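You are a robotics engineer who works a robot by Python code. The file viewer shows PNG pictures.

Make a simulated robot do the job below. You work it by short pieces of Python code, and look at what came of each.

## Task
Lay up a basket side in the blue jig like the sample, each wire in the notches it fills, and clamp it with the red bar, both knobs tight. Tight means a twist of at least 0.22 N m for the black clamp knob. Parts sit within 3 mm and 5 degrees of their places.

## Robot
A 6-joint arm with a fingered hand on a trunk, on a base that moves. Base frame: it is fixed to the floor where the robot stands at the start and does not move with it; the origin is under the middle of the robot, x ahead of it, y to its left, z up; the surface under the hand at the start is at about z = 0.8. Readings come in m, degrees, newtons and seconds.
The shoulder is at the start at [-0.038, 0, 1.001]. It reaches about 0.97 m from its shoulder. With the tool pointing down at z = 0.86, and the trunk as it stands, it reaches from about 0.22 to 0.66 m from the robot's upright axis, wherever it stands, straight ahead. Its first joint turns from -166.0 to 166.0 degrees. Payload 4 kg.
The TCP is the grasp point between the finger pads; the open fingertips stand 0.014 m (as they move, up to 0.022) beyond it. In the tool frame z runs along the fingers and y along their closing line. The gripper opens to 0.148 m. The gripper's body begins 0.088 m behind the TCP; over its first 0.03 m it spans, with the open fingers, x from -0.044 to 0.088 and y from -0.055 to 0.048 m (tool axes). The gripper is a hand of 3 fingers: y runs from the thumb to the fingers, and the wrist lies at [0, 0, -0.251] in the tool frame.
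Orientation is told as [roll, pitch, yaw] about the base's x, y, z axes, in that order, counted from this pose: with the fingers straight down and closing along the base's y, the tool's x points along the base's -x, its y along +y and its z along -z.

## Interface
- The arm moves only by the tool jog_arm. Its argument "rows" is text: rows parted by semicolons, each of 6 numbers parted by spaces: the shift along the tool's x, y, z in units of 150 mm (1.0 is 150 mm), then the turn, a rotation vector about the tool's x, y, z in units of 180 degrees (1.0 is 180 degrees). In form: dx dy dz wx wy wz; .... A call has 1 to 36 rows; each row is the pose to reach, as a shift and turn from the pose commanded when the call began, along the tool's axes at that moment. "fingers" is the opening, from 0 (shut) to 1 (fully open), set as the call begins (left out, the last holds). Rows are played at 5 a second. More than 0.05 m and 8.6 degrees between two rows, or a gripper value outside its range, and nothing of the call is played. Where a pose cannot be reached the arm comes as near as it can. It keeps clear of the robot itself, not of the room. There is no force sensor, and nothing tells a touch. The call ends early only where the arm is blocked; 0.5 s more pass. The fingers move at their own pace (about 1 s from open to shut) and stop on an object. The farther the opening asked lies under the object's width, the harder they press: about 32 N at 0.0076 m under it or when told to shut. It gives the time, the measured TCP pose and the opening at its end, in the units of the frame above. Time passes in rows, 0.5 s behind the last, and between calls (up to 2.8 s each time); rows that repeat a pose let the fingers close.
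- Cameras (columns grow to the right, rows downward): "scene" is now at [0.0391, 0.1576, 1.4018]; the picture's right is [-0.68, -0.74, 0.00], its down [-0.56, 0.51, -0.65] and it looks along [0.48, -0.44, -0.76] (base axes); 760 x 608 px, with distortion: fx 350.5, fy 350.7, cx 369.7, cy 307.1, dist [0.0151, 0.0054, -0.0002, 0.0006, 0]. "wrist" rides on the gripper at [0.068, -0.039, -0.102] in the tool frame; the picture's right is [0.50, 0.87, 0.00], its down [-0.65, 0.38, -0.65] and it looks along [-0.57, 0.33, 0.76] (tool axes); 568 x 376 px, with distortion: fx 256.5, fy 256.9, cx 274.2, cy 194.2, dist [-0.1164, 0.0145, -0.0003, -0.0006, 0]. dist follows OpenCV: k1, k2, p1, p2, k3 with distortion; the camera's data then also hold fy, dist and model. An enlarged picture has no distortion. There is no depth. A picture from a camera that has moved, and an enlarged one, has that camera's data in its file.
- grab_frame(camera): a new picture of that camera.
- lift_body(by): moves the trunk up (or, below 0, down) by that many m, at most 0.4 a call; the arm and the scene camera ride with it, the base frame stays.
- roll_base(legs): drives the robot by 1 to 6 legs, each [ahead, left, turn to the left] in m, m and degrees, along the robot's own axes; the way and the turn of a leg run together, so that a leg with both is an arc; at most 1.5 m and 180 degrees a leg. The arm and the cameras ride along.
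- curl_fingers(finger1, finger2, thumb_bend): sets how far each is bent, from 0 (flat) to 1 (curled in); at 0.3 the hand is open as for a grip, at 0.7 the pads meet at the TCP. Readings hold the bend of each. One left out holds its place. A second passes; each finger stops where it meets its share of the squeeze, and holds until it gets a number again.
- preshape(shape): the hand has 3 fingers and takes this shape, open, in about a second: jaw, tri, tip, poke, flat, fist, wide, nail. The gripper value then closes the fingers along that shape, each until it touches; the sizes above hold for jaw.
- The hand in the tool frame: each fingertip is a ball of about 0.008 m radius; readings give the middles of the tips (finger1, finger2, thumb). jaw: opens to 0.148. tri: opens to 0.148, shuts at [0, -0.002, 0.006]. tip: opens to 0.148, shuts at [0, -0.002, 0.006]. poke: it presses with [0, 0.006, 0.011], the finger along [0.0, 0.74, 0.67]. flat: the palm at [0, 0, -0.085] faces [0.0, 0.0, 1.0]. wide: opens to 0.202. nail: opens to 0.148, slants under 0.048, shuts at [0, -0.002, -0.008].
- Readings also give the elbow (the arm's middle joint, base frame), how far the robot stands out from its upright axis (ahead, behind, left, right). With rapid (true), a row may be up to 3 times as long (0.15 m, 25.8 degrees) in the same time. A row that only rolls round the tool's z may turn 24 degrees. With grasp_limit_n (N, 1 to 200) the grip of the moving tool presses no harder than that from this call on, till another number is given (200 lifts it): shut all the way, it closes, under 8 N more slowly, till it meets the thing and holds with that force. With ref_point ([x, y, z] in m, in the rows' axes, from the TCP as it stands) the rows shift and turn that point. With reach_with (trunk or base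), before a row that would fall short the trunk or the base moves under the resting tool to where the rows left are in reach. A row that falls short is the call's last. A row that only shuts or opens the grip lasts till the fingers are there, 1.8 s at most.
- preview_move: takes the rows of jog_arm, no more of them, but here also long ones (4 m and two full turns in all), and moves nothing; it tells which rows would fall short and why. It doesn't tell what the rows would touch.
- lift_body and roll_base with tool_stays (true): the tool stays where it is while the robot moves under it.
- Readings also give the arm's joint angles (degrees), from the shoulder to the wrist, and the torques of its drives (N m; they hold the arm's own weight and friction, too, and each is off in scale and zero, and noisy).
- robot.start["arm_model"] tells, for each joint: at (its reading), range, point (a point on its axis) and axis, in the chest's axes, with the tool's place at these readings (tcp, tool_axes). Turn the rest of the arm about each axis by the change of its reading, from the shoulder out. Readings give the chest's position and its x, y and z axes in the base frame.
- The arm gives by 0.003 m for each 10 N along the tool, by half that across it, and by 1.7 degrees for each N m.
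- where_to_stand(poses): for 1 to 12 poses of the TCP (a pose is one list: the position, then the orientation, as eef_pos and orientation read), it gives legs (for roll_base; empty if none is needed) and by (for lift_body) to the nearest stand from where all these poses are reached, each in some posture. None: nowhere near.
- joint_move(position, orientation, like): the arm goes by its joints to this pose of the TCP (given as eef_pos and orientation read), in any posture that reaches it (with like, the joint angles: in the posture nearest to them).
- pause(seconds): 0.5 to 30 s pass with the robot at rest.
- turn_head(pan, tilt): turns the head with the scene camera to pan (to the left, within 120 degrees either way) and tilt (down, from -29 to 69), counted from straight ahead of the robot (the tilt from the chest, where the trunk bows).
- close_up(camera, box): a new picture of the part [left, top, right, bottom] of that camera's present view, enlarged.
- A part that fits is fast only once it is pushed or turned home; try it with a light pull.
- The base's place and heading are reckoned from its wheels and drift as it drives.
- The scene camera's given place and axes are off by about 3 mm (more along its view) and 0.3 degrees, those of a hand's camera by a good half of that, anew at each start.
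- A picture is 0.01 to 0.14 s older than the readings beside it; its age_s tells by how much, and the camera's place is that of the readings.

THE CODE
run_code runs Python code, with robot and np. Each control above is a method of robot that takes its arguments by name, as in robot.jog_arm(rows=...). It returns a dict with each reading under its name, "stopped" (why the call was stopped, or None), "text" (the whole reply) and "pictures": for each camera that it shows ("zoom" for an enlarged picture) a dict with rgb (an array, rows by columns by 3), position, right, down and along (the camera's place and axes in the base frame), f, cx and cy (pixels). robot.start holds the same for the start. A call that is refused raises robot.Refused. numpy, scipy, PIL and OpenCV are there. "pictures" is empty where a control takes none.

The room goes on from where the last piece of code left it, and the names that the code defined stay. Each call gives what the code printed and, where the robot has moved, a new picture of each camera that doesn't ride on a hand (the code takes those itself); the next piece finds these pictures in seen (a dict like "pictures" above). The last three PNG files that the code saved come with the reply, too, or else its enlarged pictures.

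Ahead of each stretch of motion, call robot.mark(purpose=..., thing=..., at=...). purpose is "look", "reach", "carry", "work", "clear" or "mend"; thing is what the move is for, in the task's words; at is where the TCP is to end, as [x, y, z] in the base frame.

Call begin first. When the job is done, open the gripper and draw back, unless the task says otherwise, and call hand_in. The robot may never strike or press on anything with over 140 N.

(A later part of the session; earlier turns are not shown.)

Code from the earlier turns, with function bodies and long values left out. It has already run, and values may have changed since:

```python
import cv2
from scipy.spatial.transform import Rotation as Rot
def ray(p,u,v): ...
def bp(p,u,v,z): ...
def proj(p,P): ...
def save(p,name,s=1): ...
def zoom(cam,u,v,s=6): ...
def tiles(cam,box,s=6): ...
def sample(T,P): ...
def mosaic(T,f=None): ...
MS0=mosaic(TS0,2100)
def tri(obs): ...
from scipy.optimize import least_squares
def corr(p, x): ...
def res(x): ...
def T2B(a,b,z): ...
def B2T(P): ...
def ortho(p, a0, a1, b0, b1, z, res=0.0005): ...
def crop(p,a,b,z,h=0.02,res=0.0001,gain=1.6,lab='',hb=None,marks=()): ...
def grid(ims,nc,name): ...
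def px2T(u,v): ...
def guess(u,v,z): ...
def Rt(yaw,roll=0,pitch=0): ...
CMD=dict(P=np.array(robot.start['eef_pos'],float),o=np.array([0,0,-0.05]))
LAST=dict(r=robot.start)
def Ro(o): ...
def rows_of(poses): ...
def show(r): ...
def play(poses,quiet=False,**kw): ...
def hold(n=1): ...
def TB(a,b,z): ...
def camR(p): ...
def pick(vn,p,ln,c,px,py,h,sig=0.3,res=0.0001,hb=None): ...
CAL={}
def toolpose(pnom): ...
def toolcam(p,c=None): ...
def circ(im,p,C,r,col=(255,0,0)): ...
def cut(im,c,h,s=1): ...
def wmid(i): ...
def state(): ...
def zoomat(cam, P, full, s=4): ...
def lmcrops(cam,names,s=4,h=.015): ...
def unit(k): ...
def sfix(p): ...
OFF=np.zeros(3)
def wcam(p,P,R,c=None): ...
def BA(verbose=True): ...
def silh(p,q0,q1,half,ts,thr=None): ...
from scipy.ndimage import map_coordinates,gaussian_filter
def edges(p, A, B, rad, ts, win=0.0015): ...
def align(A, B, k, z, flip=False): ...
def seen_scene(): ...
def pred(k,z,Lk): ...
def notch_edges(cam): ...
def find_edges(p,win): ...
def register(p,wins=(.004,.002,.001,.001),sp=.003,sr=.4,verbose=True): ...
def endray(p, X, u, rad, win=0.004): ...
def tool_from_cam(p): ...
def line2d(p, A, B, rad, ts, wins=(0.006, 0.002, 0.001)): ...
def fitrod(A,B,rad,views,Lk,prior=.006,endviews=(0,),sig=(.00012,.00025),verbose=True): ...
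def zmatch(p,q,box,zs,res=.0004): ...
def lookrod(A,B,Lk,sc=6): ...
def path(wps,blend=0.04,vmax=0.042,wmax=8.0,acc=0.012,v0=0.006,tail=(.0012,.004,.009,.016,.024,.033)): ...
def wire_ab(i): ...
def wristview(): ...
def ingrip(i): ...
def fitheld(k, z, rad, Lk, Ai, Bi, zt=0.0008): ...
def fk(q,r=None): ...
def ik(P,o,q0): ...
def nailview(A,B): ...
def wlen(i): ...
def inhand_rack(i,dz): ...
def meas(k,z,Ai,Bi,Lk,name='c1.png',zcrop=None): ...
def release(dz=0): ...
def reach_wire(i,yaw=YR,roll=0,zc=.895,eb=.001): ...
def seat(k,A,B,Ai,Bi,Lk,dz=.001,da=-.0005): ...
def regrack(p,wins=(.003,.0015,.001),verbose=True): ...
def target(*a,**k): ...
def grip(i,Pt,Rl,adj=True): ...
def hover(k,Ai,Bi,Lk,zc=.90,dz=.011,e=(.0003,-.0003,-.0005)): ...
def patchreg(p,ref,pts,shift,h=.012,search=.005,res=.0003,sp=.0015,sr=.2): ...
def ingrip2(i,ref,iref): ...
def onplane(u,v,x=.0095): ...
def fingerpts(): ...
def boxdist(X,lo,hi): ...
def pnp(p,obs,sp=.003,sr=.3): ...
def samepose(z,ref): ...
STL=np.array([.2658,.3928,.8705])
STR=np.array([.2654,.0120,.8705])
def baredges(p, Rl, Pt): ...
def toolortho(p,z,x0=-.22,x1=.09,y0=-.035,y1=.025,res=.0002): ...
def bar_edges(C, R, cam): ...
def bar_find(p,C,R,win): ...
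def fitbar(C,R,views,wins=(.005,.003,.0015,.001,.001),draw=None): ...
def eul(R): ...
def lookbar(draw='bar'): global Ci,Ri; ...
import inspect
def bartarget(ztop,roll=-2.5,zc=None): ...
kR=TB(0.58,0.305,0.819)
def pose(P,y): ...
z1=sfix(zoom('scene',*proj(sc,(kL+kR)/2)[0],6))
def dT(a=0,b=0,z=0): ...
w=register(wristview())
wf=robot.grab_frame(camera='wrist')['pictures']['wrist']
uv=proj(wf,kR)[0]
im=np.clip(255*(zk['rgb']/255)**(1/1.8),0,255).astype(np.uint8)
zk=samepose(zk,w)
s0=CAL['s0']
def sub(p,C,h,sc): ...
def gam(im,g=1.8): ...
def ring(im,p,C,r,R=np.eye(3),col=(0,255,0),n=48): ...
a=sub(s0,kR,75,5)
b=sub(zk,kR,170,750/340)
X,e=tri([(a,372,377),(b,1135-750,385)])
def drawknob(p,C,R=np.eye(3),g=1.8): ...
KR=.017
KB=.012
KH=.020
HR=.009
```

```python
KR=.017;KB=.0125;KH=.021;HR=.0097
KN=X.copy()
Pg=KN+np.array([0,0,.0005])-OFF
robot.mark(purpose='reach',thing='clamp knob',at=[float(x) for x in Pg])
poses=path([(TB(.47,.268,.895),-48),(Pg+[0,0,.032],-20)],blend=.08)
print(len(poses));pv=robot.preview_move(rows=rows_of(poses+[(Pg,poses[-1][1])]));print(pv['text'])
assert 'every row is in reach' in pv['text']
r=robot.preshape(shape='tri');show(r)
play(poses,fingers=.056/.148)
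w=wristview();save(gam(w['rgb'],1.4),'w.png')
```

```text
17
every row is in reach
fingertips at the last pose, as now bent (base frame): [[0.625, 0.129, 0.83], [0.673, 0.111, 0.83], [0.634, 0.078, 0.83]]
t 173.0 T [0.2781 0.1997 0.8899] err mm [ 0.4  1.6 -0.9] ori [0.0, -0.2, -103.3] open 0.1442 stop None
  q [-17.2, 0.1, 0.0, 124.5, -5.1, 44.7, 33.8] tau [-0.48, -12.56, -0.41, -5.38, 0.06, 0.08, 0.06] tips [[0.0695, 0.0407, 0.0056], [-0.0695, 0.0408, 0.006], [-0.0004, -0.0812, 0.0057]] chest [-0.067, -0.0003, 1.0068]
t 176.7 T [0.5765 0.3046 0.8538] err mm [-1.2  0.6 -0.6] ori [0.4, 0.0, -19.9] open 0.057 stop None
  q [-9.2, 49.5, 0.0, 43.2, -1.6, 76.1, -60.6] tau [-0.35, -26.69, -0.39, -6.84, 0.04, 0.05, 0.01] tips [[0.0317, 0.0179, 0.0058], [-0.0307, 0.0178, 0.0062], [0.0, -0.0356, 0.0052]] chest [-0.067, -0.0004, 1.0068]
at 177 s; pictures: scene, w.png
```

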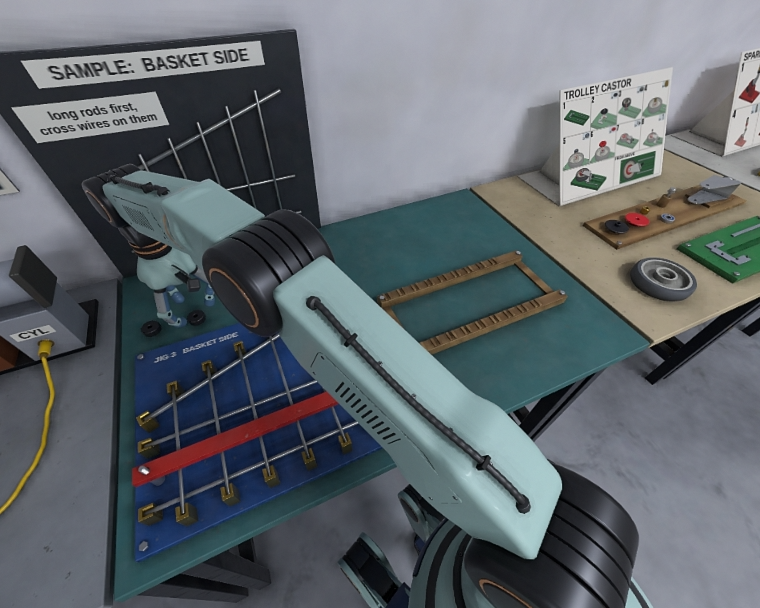

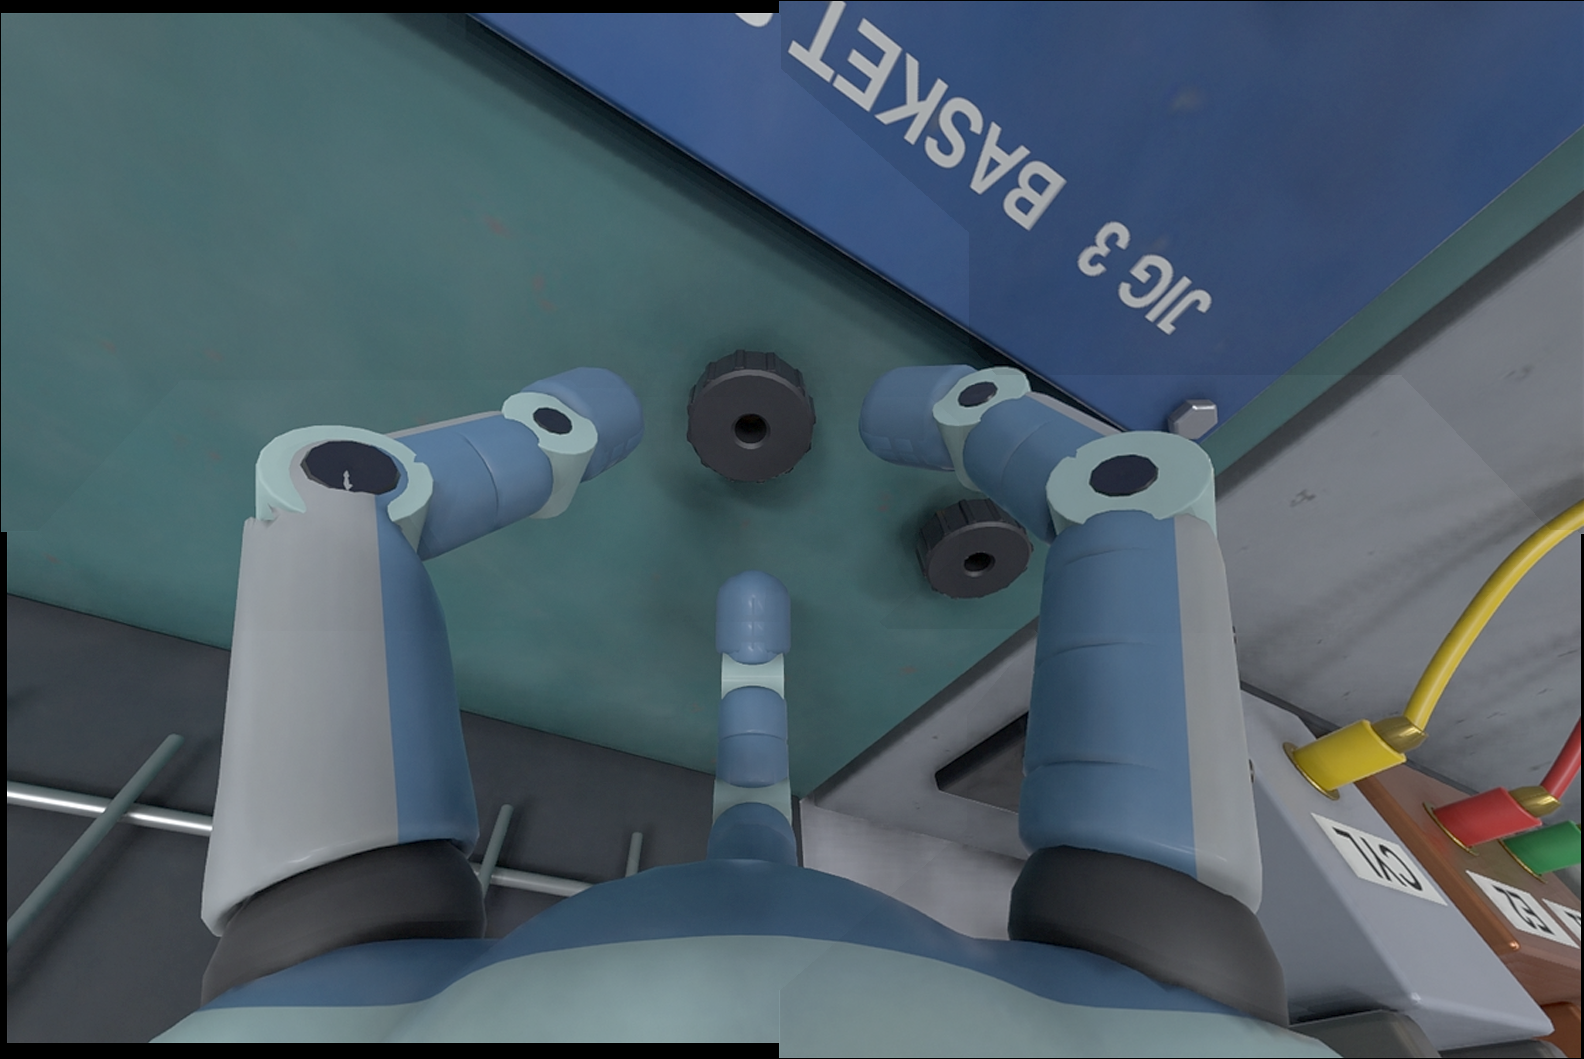

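```python
def knob_pts(C,R,cam):
    v=R.T@(cam-C);vh=v[:2]/np.linalg.norm(v[:2]);out=[]
    steep=np.linalg.norm(v[:2])/v[2]
    for r,z,n,kind in((.004,-.001,28,'hole'),(KR,-.001,72,'rim'),(KR-.001,0,60,'top')):
        for t in np.linspace(0,2*np.pi,n,endpoint=False):
            u=np.array([np.cos(t),np.sin(t),0]);c=u[:2]@vh
            if kind=='top' and c<.2: continue
            if kind=='hole' and c*steep>.9: continue
            if kind=='rim' and -c*steep>.9: continue
            out.append((u*r+[0,0,z],np.array([-u[1],u[0],0]),u,kind,c))
    return out
def knob_find(p,C,R,win):
    im=p.setdefault('_k',gaussian_filter(gam(p['rgb']).astype(np.float32),(1.,1.,0)));H,W=im.shape[:2];res=[]
    for P,e,no,kind,c in knob_pts(C,R,p['position']):
        X=C+R@P;n=R@no;wn=win if kind=='hole' or c<0 else min(win,.0007)
        s=np.linspace(-wn,wn,31);uv=proj(p,X+np.outer(s,n))
        if uv.min()<2 or uv[:,0].max()>W-3 or uv[:,1].max()>H-3: continue
        pr=np.stack([map_coordinates(im[...,k],[uv[:,1],uv[:,0]],order=1) for k in range(3)],1)
        y=pr.mean(1);g=np.gradient(y)
        if kind=='rim':
            if c>.15: g=-g
            elif c<-.1: g=np.linalg.norm(np.gradient(pr,axis=0),axis=1)
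            else: continue
        j=np.argmax(g[3:-3])+3
        grey=lambda q:abs(q[2]-q[0])<16 and abs(q[1]-q[0])<12
        if not grey(pr[max(j-6,0)]) : continue
        if g[j]*30/(2*wn)*.001<8: continue
        k=slice(j-3,j+4);ww=np.maximum(g[k],0)**2;sj=(s[k]*ww).sum()/ww.sum()
        res.append((P,e,proj(p,X+sj*n)[0],kind,np.linalg.norm(X-p['position'])/p['f']))
    return res
def fitknob(C,R,views,wins=(.002,.001,.0006,.0005),sig=(.004,.004,.004,3,3),draw=None,h=.032):
    C0=C.copy();R0=R.copy();x=np.zeros(5)
    for win in wins:
        Es=[knob_find(p,C,R,win) for p in views]
        def f(x):
            Cx=C0+x[:3];Rx=R0@Rot.from_rotvec(np.r_[x[3:],0]).as_matrix();r=[]
            for p,E in zip(views,Es):
                if not E: continue
                X=Cx+np.array([e[0] for e in E])@Rx.T;T=np.array([e[1] for e in E])@Rx.T
                a_=proj(p,X);t=proj(p,X+T*.0005)-a_;t/=np.linalg.norm(t,axis=1)[:,None];d=np.array([e[2] for e in E])-a_
                r.append((d[:,0]*t[:,1]-d[:,1]*t[:,0])*np.array([e[4] for e in E])/.0001)
            return np.r_[np.concatenate(r),x[:3]/np.array(sig[:3]),x[3:]/np.radians(sig[3:])]
        s=least_squares(f,x,x_scale=.001,loss='cauchy',f_scale=win/.0005);x=s.x;C=C0+x[:3];R=R0@Rot.from_rotvec(np.r_[x[3:],0]).as_matrix()
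    print('knob edges',[{k:sum(e[3]==k for e in E) for k in('hole','rim','top')} for E in Es],'inl',int((np.abs(s.fun[:-5])<2).sum()),'med',np.median(np.abs(s.fun[:-5])).round(2))
    if draw:
        ims=[]
        for p in views:
            hp=h*p['f']/np.linalg.norm(C-p['position'])*1.1
            q=sub(p,C-R[:,2]*.006,hp,700.5/(2*hp));ims.append(drawknob(q,C,R,1.6))
        grid(ims,len(ims),draw+'.png')
    return C,R
zw=samepose(zoom('wrist',*proj(w,KN)[0]*0+proj(robot.grab_frame(camera='wrist')['pictures']['wrist'],KN)[0],3),w)
C1,R1=fitknob(KN,np.eye(3),[zw],sig=(.004,.004,.004,1,1),draw='kn')
Pt,Rl=tool_from_cam(w)
print('knob',B2T(C1),'in tool',Rl.T@(C1-Pt),'tilt',np.degrees(R1[:2,2]))
C2,R2=fitknob(KN,np.eye(3),[zw],sig=(.004,.004,.00003,.1,.1))
print('knob z fixed',B2T(C2),'in tool',Rl.T@(C2-Pt))
print('kL',B2T(bp(w,977,561,.8211)),B2T(bp(sfix(z1),366/1.5,502/1.5,.8201)))
```

```text
knob edges [{'hole': 28, 'rim': 48, 'top': 19}] inl 55 med 1.02
knob [0.5773 0.3032 0.8202] in tool [ 0.0007 -0.0015  0.0334] tilt [ 0.6686 -0.6791]
knob edges [{'hole': 28, 'rim': 48, 'top': 19}] inl 57 med 1.19
knob z fixed [0.577  0.3029 0.8211] in tool [ 0.0011 -0.0018  0.0325]
kL [0.5835 0.3897 0.8211] [0.5864 0.3932 0.8201]
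at 177 s; pictures: kn.png
```

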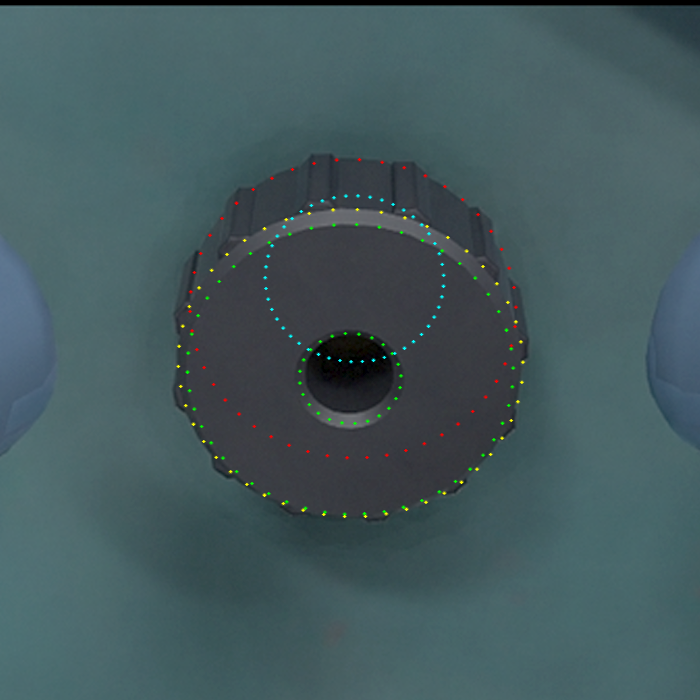

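```python
import re
src=inspect.getsource(knob_pts).replace("(.004,-.001,28,'hole')","(.00435,-.001,28,'hole')");exec(src)
C1,R1=fitknob(KN,np.eye(3),[zw],sig=(.004,.004,.004,.3,.3))
ck=Rl.T@(C1-Pt);print(ck)
Pg=CMD['P']+Ro(CMD['o'])@np.array([.0007,-.0014,.0333])
robot.mark(purpose='reach',thing='clamp knob',at=[float(x) for x in Pg])
play(path([(Pg,-20)],tail=(.0015,.005,.009,.012)),fingers=.048/.148)
r=play(hold(3),fingers=0,grasp_limit_n=12)
def lookknob(C=None,R=None,scene=False,reg=False,draw='kn',sig=(.004,.004,.004,3,3)):
    global Ki,KRi
    w=wristview() if reg else None
    if reg: w=register(w)
    f=robot.grab_frame(camera='wrist')['pictures']['wrist']
    uv=proj(toolcam(f),Ki)[0];z=zoom('wrist',uv[0],uv[1],2.6)
    z=samepose(z,w) if reg else wcam(z,CMD['P']+OFF,Ro(CMD['o']))
    Pt,Rl=tool_from_cam(z);C0=Pt+Rl@Ki if C is None else C;R0=Rl@KRi if R is None else R;views=[z]
    if scene: views.append(sfix(zoom('scene',*proj(sfix(seen_scene()),C0)[0],6)))
    C,R=fitknob(C0,R0,views,draw=draw,sig=sig);Ki=Rl.T@(C-Pt);KRi=Rl.T@R
    print('knob',B2T(C),'axis deg',np.round(np.degrees(B2T(R[:,2])[:2]),1),'in tool mm',np.round(Ki*1e3,2),'tilt in tool',np.round(np.degrees(KRi[:2,2]),1),'true-cmd',np.round(B2T(Pt-CMD['P'])*1e3,1))
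    return C,R,z,w
Ki=np.zeros(3);KRi=np.diag([1.,-1,-1])
_=lookknob()
```

```text
knob edges [{'hole': 28, 'rim': 47, 'top': 19}] inl 80 med 0.45
[ 0.0009 -0.0016  0.0331]
t 177.9 T [0.5772 0.3031 0.8198] err mm [ 0.2  0.5 -1.3] ori [0.4, 0.0, -19.9] open 0.0487 stop None
  q [-9.0, 50.9, 0.0, 46.1, -1.6, 71.8, -60.7] tau [-0.99, -26.65, -0.43, -6.76, -0.03, 0.07, 0.05] tips [[0.028, 0.0158, 0.0056], [-0.0277, 0.0162, 0.0058], [0.0003, -0.0316, 0.0064]] chest [-0.067, -0.0003, 1.0068]
t 179.4 T [0.577  0.3033 0.8199] err mm [ 0.   0.7 -1.2] ori [0.4, -0.1, -19.9] open 0.0298 stop None
  q [-9.0, 50.9, 0.0, 46.1, -1.6, 71.8, -60.7] tau [-0.52, -26.97, -0.21, -6.66, -0.04, 0.04, 0.06] tips [[0.0182, 0.0118, 0.0058], [-0.0195, 0.0117, 0.0046], [-0.0008, -0.0215, 0.0052]] chest [-0.067, -0.0003, 1.0068]
knob edges [{'hole': 28, 'rim': 49, 'top': 14}] inl 83 med 0.45
knob [0.5777 0.3027 0.8224] axis deg [1.  0.2] in tool mm [-0.31 -0.56 -2.14] tilt in tool [-0.9  0.3] true-cmd [ 0.4  0.7 -0.8]
at 179 s; pictures: scene, kn.png
```

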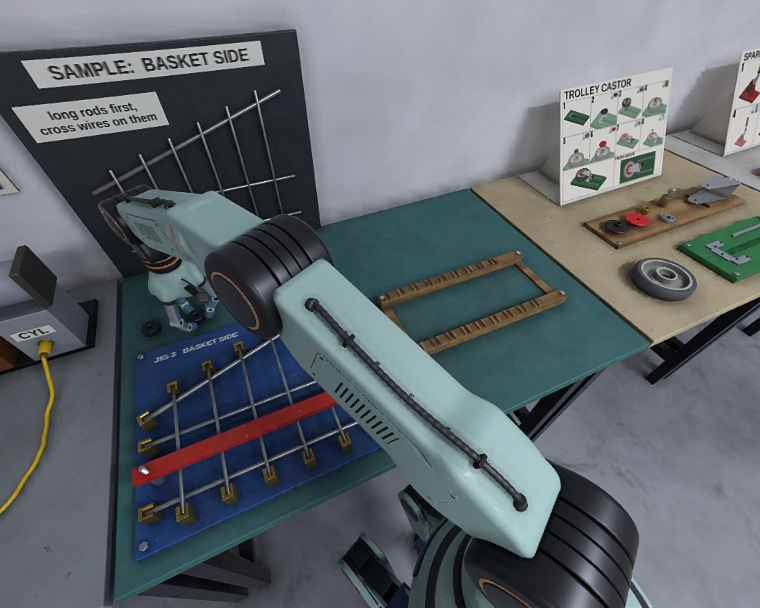

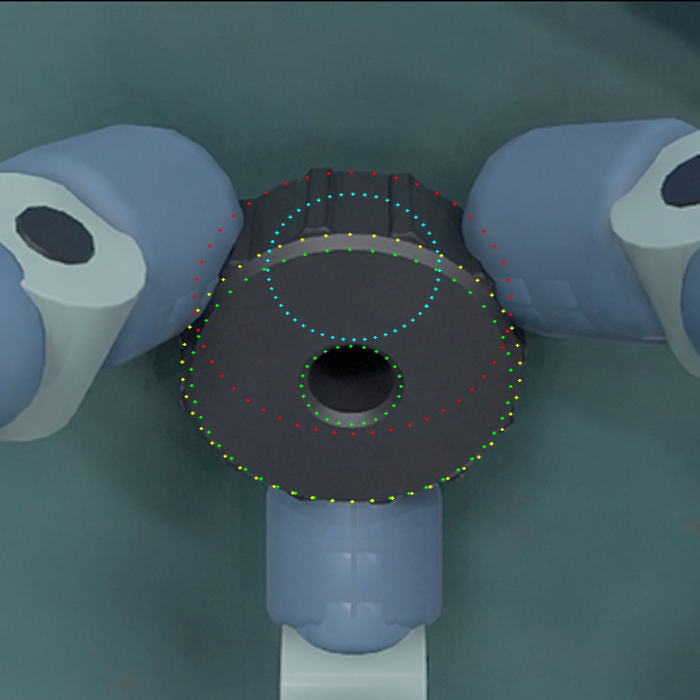

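```python
SR=TB(*STR);SL=TB(*STL)
q=ik(SR+[0,0,.025],[0,0,62],[14,0,0,130,0,40,-165]);print(q)
YS=62
Ph=SR+np.array([0,0,KH+.005])-Ro([0,0,YS])@Ki-OFF
P0=CMD['P'].copy()
poses=path([(P0+dT(-.008,-.006,.07),-14),(TB(.31,.055,.915),52),(Ph,YS)],blend=[.045,.05])
print(len(poses));
for p_,o_ in poses: print(B2T(p_),o_.round(1))
print(robot.preview_move(rows=rows_of(poses))['text'])
spin=[(Ph-[0,0,.02],np.array([0,0,y])) for y in np.linspace(YS,YS-330,15)]
print(robot.preview_move(rows=rows_of(poses[::3]+spin))['text'])
```

```text
[  15.6532  -10.6094    0.      137.1229    4.4733   42.6828 -170.6603]
18
[0.5763 0.3021 0.8265] [  0.    0.  -19.5]
[0.5745 0.3007 0.8429] [  0.    0.  -18.1]
[0.5686 0.2958 0.8693] [  0.    0.  -15.1]
[0.5465 0.2756 0.8918] [ 0.   0.  -8.3]
[0.5184 0.2494 0.8957] [ 0.   0.  -1.1]
[0.4902 0.2231 0.8983] [0.  0.  6.1]
[0.462  0.1968 0.9009] [ 0.   0.  13.3]
[0.4338 0.1705 0.9036] [ 0.   0.  20.4]
[0.4056 0.1442 0.9062] [ 0.   0.  27.6]
[0.3774 0.1179 0.9088] [ 0.   0.  34.8]
[0.3492 0.0916 0.9114] [ 0.  0. 42.]
[0.321  0.0651 0.9117] [ 0.  0. 49.]
[0.2991 0.0444 0.9081] [ 0.   0.  54.2]
[0.2836 0.0295 0.9032] [ 0.   0.  57.8]
[0.2734 0.0197 0.8991] [ 0.  0. 60.]
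[0.2677 0.0143 0.8966] [ 0.   0.  61.3]
[0.2652 0.0118 0.8955] [ 0.   0.  61.8]
[0.2644 0.0111 0.8952] [ 0.  0. 62.]
every row is in reach
fingertips at the last pose, as now bent (base frame): [[0.236, -0.084, 0.888], [0.254, -0.05, 0.89], [0.274, -0.083, 0.89]]
would fall short: row 19, 20, 21 (row 19: joint 6 at its end (1 is at the shoulder); short by 0.003 m and 73.0 degrees; another posture of the arm reaches the last pose; with reach_with the robot looks for a place from which the rows are in reach)
fingertips at the last pose, as now bent (base frame): [[0.244, -0.091, 0.869], [0.242, -0.053, 0.87], [0.276, -0.072, 0.87]]
at 179 s; pictures: scene
```

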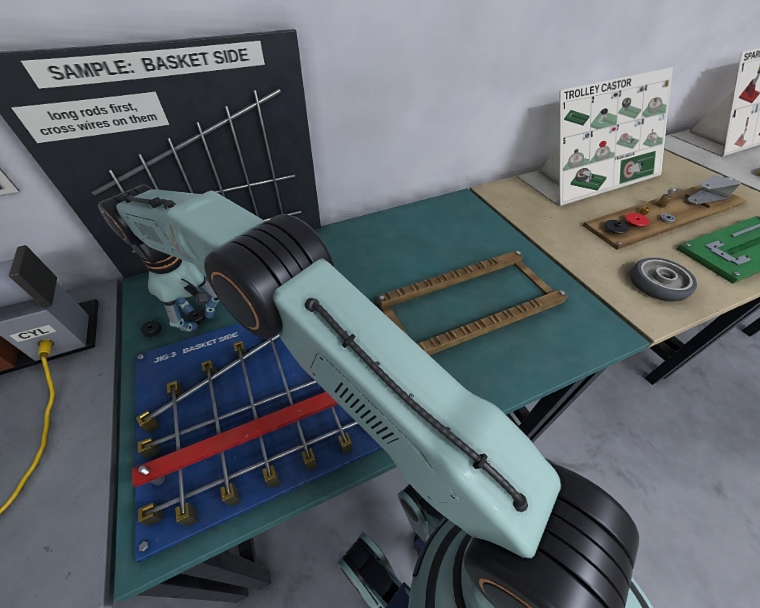

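```python
for nme,ws in (('unwrapped',np.arange(1,11)*22.),('wrapped',(np.arange(1,11)*22.+180)%360-180)):
    rows='; '.join(f'0 0 0 0 0 {x/180:.5f}' for x in ws)
    try: print(nme,robot.preview_move(rows=rows)['text'])
    except Exception as e: print(nme,'refused',e)
print(robot.preview_move(rows=rows_of(poses[::3]+spin[:12]))['text'])
print(robot.preview_move(rows=rows_of(poses[::3]+spin[:13]))['text'])
print(LAST['r']["joints allow a turn about the tool's z of"])
```

```text
unwrapped every row is in reach
fingertips at the last pose, as now bent (base frame): [[0.642, 0.084, 0.815], [0.623, 0.117, 0.816], [0.662, 0.116, 0.816]]
wrapped would fall short: row 9, 10 (row 9: joint 6 at its end (1 is at the shoulder); short by 0.001 m and 49.0 degrees; another posture of the arm reaches the last pose; with reach_with the robot looks for a place from which the rows are in reach)
fingertips at the last pose, as now bent (base frame): [[0.642, 0.084, 0.815], [0.623, 0.117, 0.816], [0.662, 0.116, 0.816]]
every row is in reach
fingertips at the last pose, as now bent (base frame): [[0.268, -0.089, 0.869], [0.232, -0.077, 0.869], [0.261, -0.052, 0.87]]
would fall short: row 19 (row 19: joint 6 at its end (1 is at the shoulder); short by 0.003 m and 73.0 degrees; another posture of the arm reaches the last pose; with reach_with the robot looks for a place from which the rows are in reach)
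fingertips at the last pose, as now bent (base frame): [[0.261, -0.093, 0.869], [0.232, -0.068, 0.869], [0.269, -0.056, 0.87]]
[230.0, -110.0]
at 179 s; pictures: scene
```

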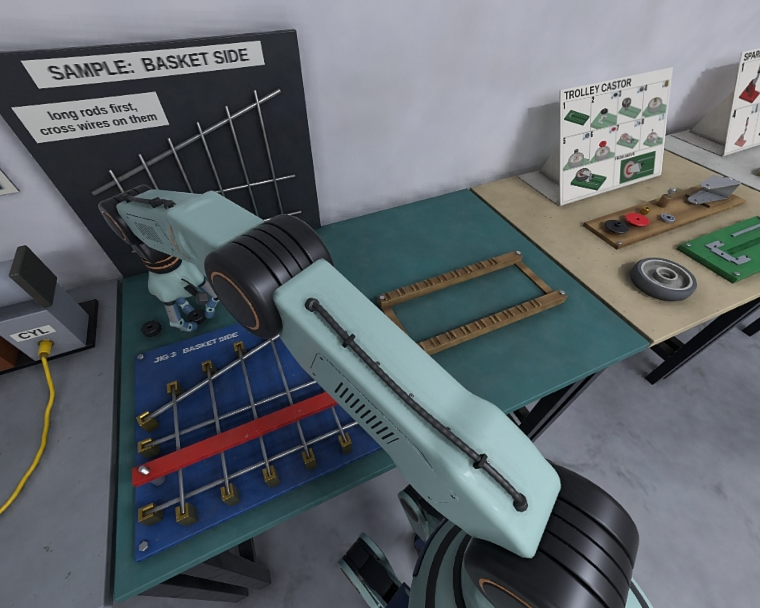

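```python
YS=55
Ph=SR+np.array([0,0,KH+.005])-Ro([0,0,YS])@Ki-OFF
P0=CMD['P'].copy()
poses=path([(P0+dT(-.008,-.006,.07),-14),(TB(.31,.055,.915),46),(Ph,YS)],blend=[.045,.05])
robot.mark(purpose='carry',thing='clamp knob',at=[float(x) for x in Ph-[0,0,.008]])
play(poses)
C,R,z,w=lookknob(reg=True)
print('hub bottom - stud top',np.round((B2T(C-R[:,2]*KH)-STR)*1e3,1))
save(gam(w['rgb'],1.4),'w.png')
```

```text
t 183.3 T [0.2647 0.0117 0.8954] err mm [0.3 0.5 0.2] ori [-0.2, 0.2, 55.1] open 0.03 stop None
  q [15.6, -10.7, 0.0, 137.4, 4.1, 42.4, -163.4] tau [0.24, -8.95, -0.37, -5.15, -0.09, -0.01, 0.06] tips [[0.0188, 0.0103, 0.006], [-0.0189, 0.0108, 0.0048], [-0.0008, -0.0215, 0.0052]] chest [-0.0669, -0.0003, 1.0068]
reg n 77 inl 74 notches 10 d mm [-0.38  0.34  0.59] deg [ 0.13 -0.11 -0.1 ] med 0.38
knob edges [{'hole': 28, 'rim': 37, 'top': 9}] inl 57 med 0.6
knob [0.2654 0.0125 0.8961] axis deg [ 0.2 -0.9] in tool mm [-0.61 -0.5  -1.29] tilt in tool [ 0.9 -0.6] true-cmd [ 0.3  0.9 -0.4]
hub bottom - stud top [-0.1  0.8  4.6]
at 183 s; pictures: scene, kn.png, w.png
```

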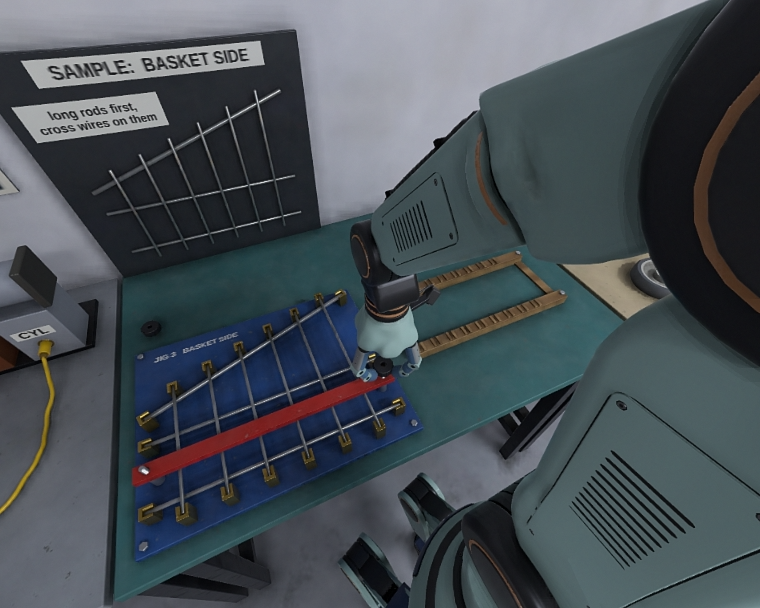

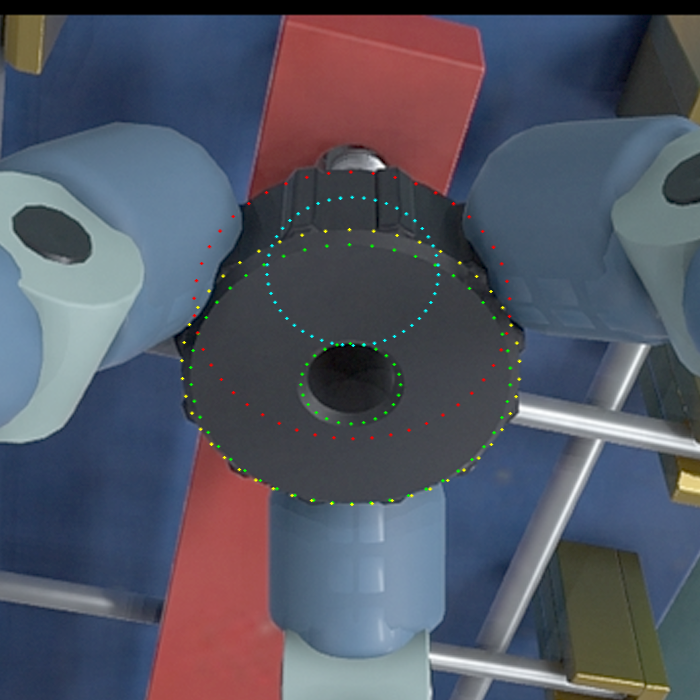

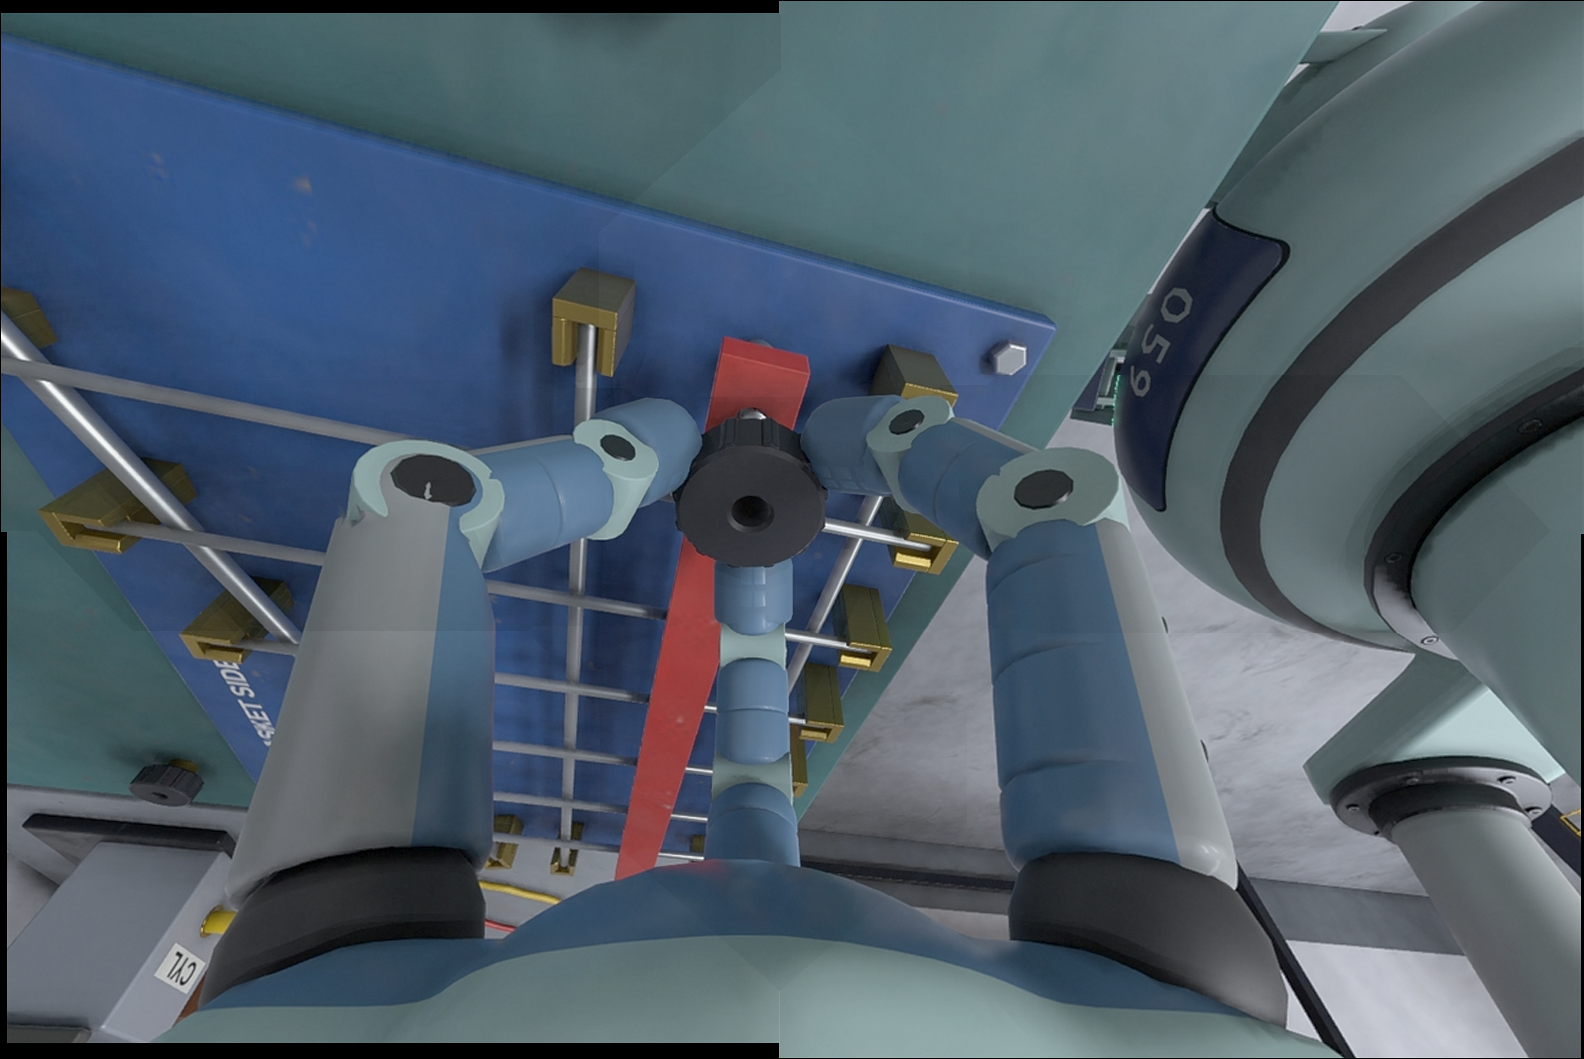

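```python
C,R,z,w=lookknob(reg=True,scene=True)
print('hub bottom - stud top',np.round((B2T(C-R[:,2]*KH)-STR)*1e3,1))
zs=sfix(zoom('scene',*proj(sfix(seen_scene()),SR)[0],6))
ims=[]
for p in (z,zs):
    hp=.03*p['f']/np.linalg.norm(SR-p['position']);q=sub(p,SR,hp,700.5/(2*hp));im=gam(q['rgb'],1.5).copy()
    ring(im,q,np.r_[SR[:2],.856],.004,n=24);ring(im,q,SR,.003,col=(255,0,0),n=24);ims.append(im)
grid(ims,2,'st.png')
print('kL tri',B2T(tri([(w,166,793),(sfix(z1),366/1.5,502/1.5)])[0]))
```

```text
reg n 78 inl 76 notches 9 d mm [-0.14  0.3   0.73] deg [ 0.14 -0.07 -0.09] med 0.39
knob edges [{'hole': 27, 'rim': 35, 'top': 8}, {'hole': 28, 'rim': 42, 'top': 12}] inl 104 med 1.02
knob [0.2656 0.0126 0.896 ] axis deg [ 0.7 -0.9] in tool mm [-0.81 -0.5  -1.08] tilt in tool [ 0.7 -1. ] true-cmd [ 0.5  0.8 -0.3]
hub bottom - stud top [-0.1  0.9  4.5]
kL tri [0.5842 0.3933 0.8198]
at 183 s; pictures: kn.png, st.png
```

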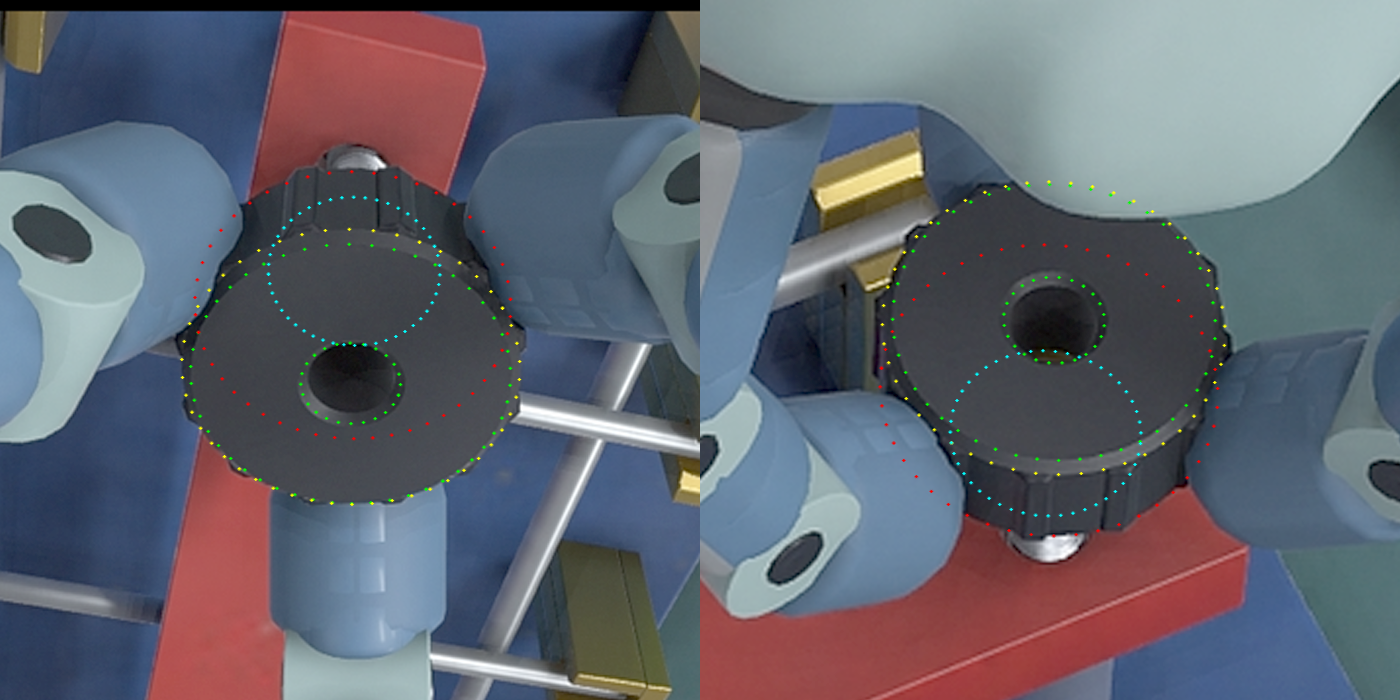

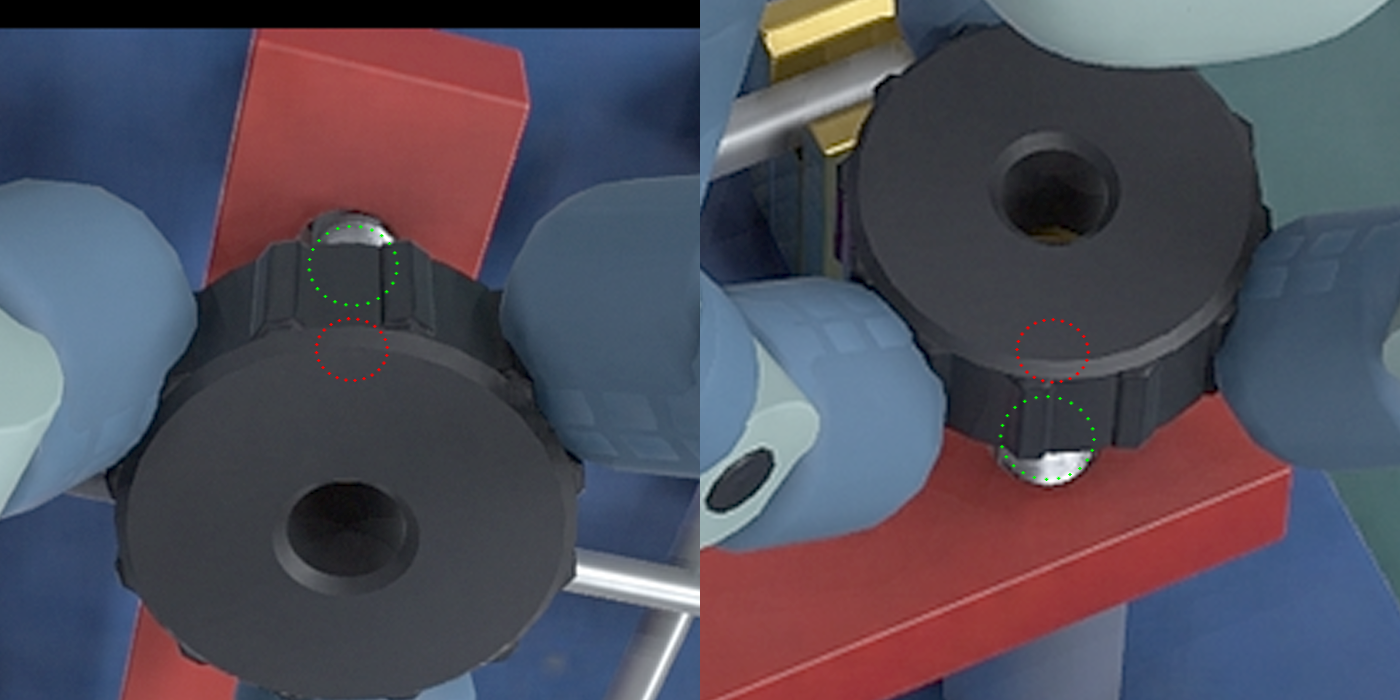

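```python
P0=CMD['P'].copy();o0=CMD['o'].copy()
play([(P0+dT(0,-.0007*t,-.008*tz),o0) for t,tz in ((.7,.15),(1,.38),(1,.62),(1,.85),(1,1))])
C,R,z,w=lookknob(reg=True,scene=True)
print('hub bottom - stud top',np.round((B2T(C-R[:,2]*KH)-STR)*1e3,1))
```

```text
t 184.6 T [0.2643 0.0109 0.8876] err mm [-0.1  0.5  0.4] ori [-0.2, 0.2, 55.1] open 0.0297 stop None
  q [15.6, -9.7, 0.0, 138.1, 4.2, 40.7, -163.6] tau [0.68, -8.56, -0.23, -4.71, 0.0, 0.0, -0.03] tips [[0.0177, 0.0109, 0.0062], [-0.0201, 0.0113, 0.0051], [-0.0008, -0.0215, 0.0052]] chest [-0.067, -0.0003, 1.0068]
reg n 81 inl 79 notches 11 d mm [-1.17  0.34  0.51] deg [ 0.24 -0.03 -0.06] med 0.3
knob edges [{'hole': 28, 'rim': 43, 'top': 7}, {'hole': 26, 'rim': 41, 'top': 12}] inl 110 med 0.92
knob [0.2645 0.0119 0.8877] axis deg [ 0.1 -0.5] in tool mm [-0.97 -0.48 -1.13] tilt in tool [ 0.7 -0.5] true-cmd [-0.6  0.6 -0.6]
hub bottom - stud top [-1.   0.1 -3.8]
at 185 s; pictures: scene, kn.png
```

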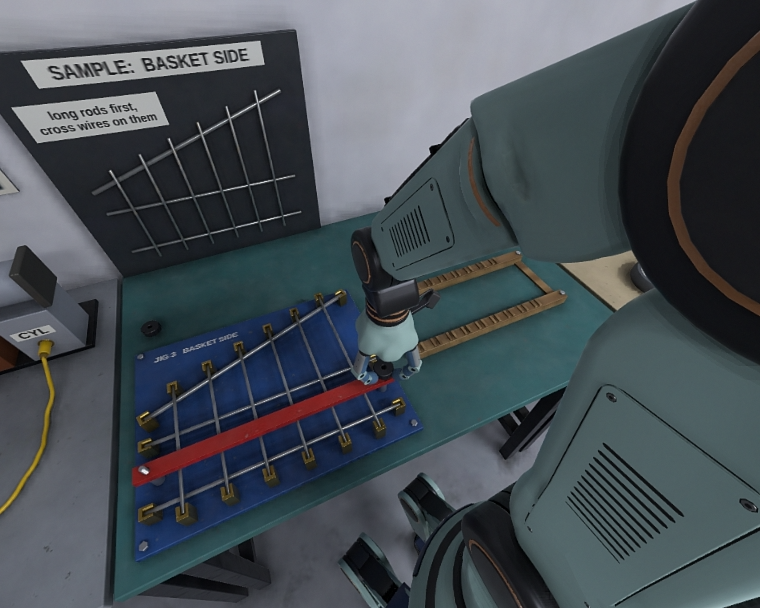

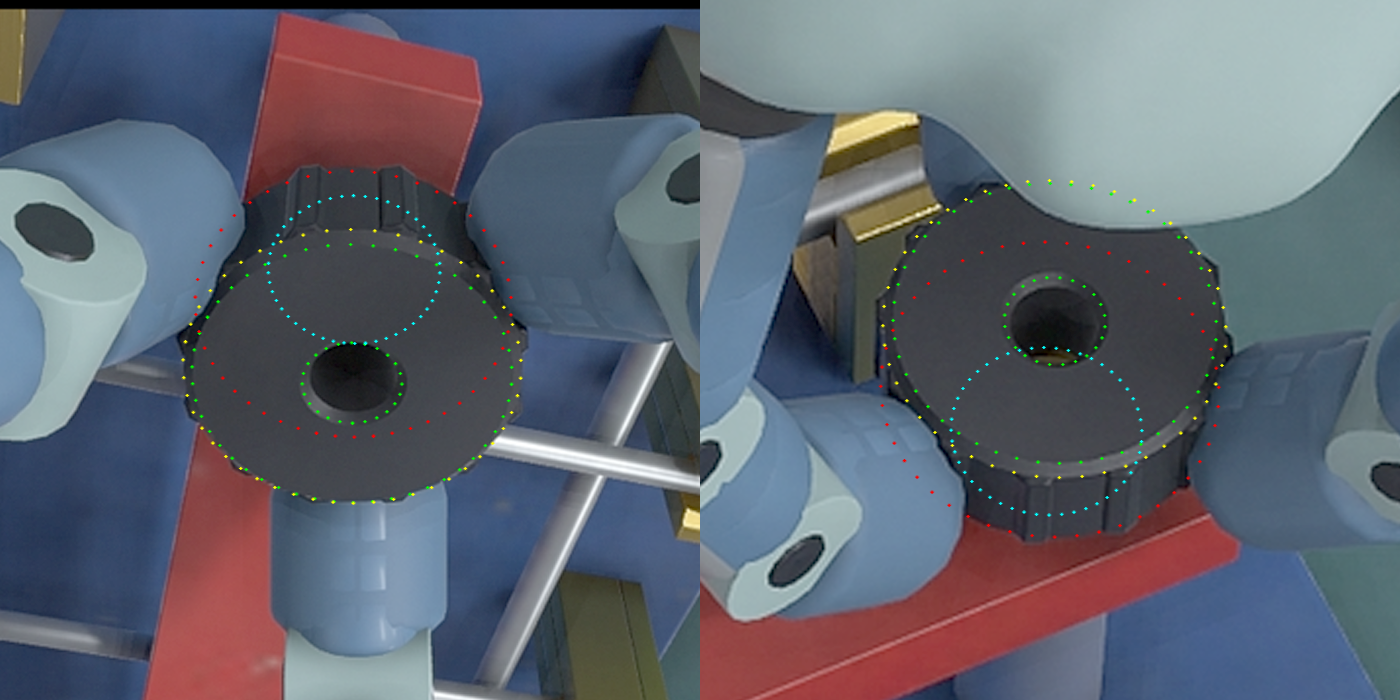

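```python
P0=CMD['P'].copy();o0=CMD['o'].copy()
play([(P0+dT(.0007*t,0,-.005*tz),o0) for t,tz in ((.7,.2),(1,.5),(1,.8),(1,1))])
C,R,z,w=lookknob(reg=True,scene=True)
print('hub bottom - stud top',np.round((B2T(C-R[:,2]*KH)-STR)*1e3,1))
```

```text
t 185.8 T [0.2652 0.0111 0.8813] err mm [ 0.1  0.7 -0.9] ori [-0.1, 0.2, 55.1] open 0.0297 stop None
  q [15.7, -8.9, 0.0, 138.2, 4.4, 39.8, -163.9] tau [0.76, -8.75, -0.34, -5.8, -0.21, -0.31, 0.01] tips [[0.0177, 0.0109, 0.0062], [-0.0201, 0.0114, 0.0067], [-0.0008, -0.0215, 0.0052]] chest [-0.0671, -0.0001, 1.0068]
reg n 80 inl 78 notches 10 d mm [-0.94  0.03  0.25] deg [ 0.21  0.01 -0.04] med 0.34
knob edges [{'hole': 28, 'rim': 37, 'top': 7}, {'hole': 27, 'rim': 40, 'top': 11}] inl 104 med 1.12
knob [0.2653 0.012  0.8825] axis deg [ 0.7 -0.6] in tool mm [-1.29 -0.34 -1.17] tilt in tool [ 0.5 -0.9] true-cmd [-0.5  0.4 -0.8]
hub bottom - stud top [-0.3  0.2 -9. ]
at 186 s; pictures: scene, kn.png
```

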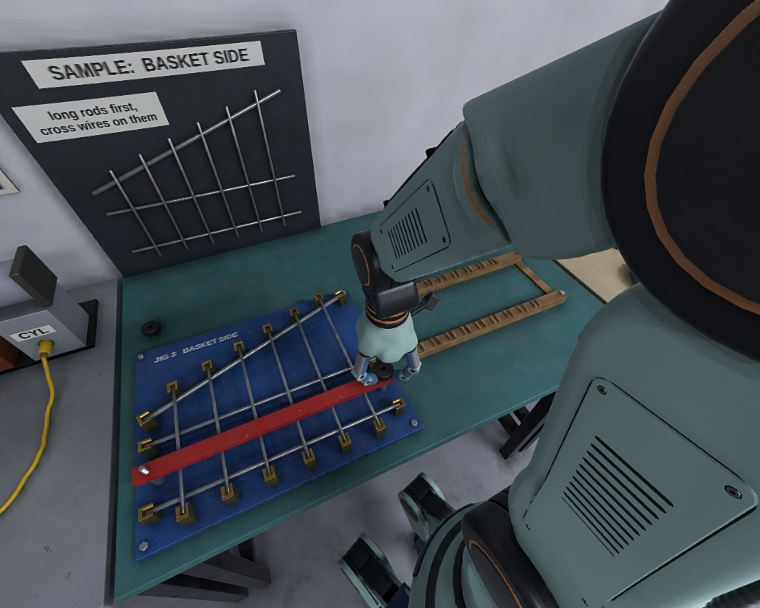

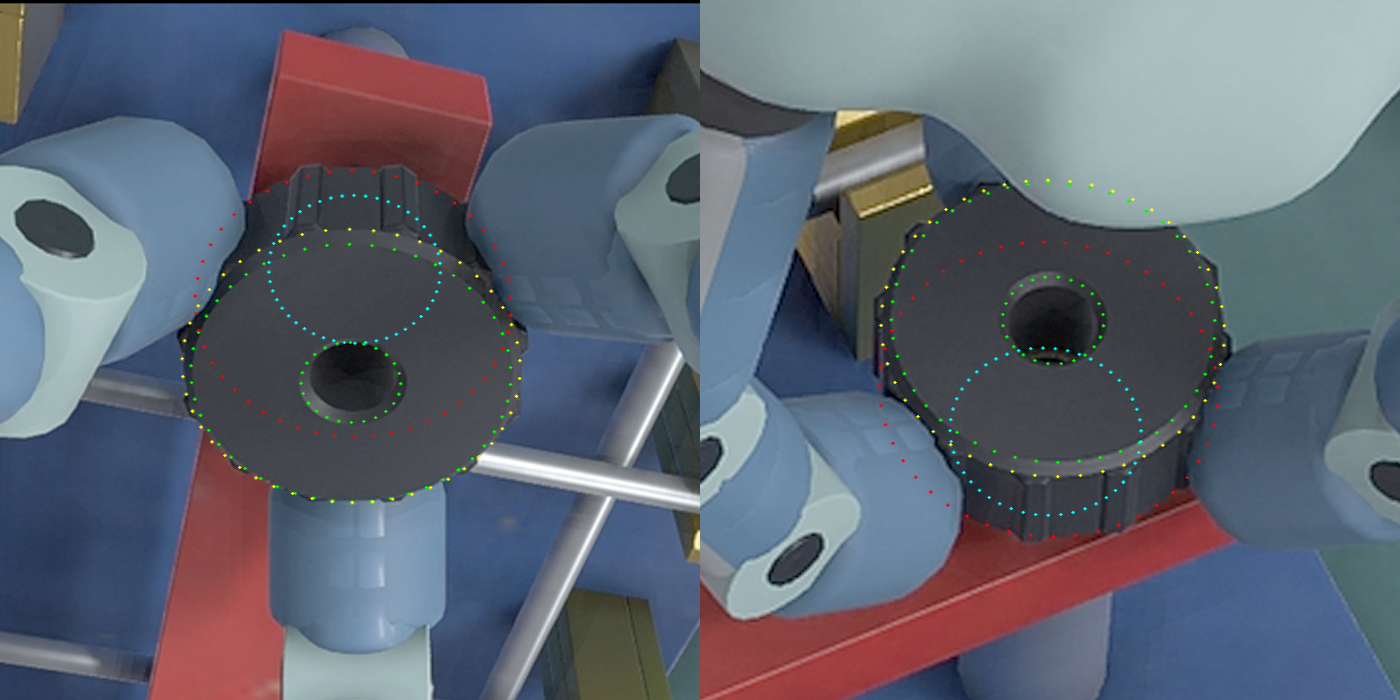

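```python
P0=CMD['P'].copy();o0=CMD['o'].copy()
play([(P0+dT(.0003*t,0,-.0045*tz),o0) for t,tz in ((.7,.2),(1,.5),(1,.8),(1,1))])
C,R,z,w=lookknob(reg=True,scene=True)
print('hub bottom - stud top',np.round((B2T(C-R[:,2]*KH)-STR)*1e3,1))
```

```text
t 186.9 T [0.2652 0.0113 0.8802] err mm [-0.2  0.9  2.5] ori [-0.3, 0.2, 55.1] open 0.0314 stop None
  q [15.5, -8.7, 0.0, 138.4, 4.3, 39.3, -163.6] tau [-0.05, -6.82, -0.23, -3.64, -0.02, -0.4, 0.04] tips [[0.0182, 0.01, 0.0057], [-0.0191, 0.011, 0.0057], [0.0004, -0.0205, 0.0048]] chest [-0.0674, -0.0002, 1.0068]
reg n 80 inl 80 notches 9 d mm [-1.34  0.5   3.01] deg [ 0.27 -0.12 -0.08] med 0.33
Traceback (most recent call last):
  File "code118", line 3, in <module>
    C,R,z,w=lookknob(reg=True,scene=True)
            ~~~~~~~~^^^^^^^^^^^^^^^^^^^^^
  File "code111", line 17, in lookknob
    if scene: views.append(sfix(zoom('scene',*proj(sfix(seen_scene()),C0)[0],6)))
                                                        ~~~~~~~~~~^^
  File "code26", line 22, in seen_scene
    p=robot.grab_frame(camera='scene')['pictures']['scene'];assert np.linalg.norm(p['position']-MS0['position'])<.0006 and np.linalg.norm(p['along']-MS0['along'])<.001,(p['position'],p['along']);return p
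                                                                   ^^^^^^^^^^^^^^^^^^^^^^^^^^^^^^^^^^^^^^^^^^^^^^^^^^^^^^^^^^^^^^^^^^^^^^^^^^^^^^^^^^^^^^^^^^^^^^^^^^^^
AssertionError: (array([0.0385, 0.1578, 1.4018]), array([ 0.4807, -0.4397, -0.7587]))
at 187 s; pictures: scene, 1128_zoom.png, 1129_zoom.png, 1131_zoom.png
```

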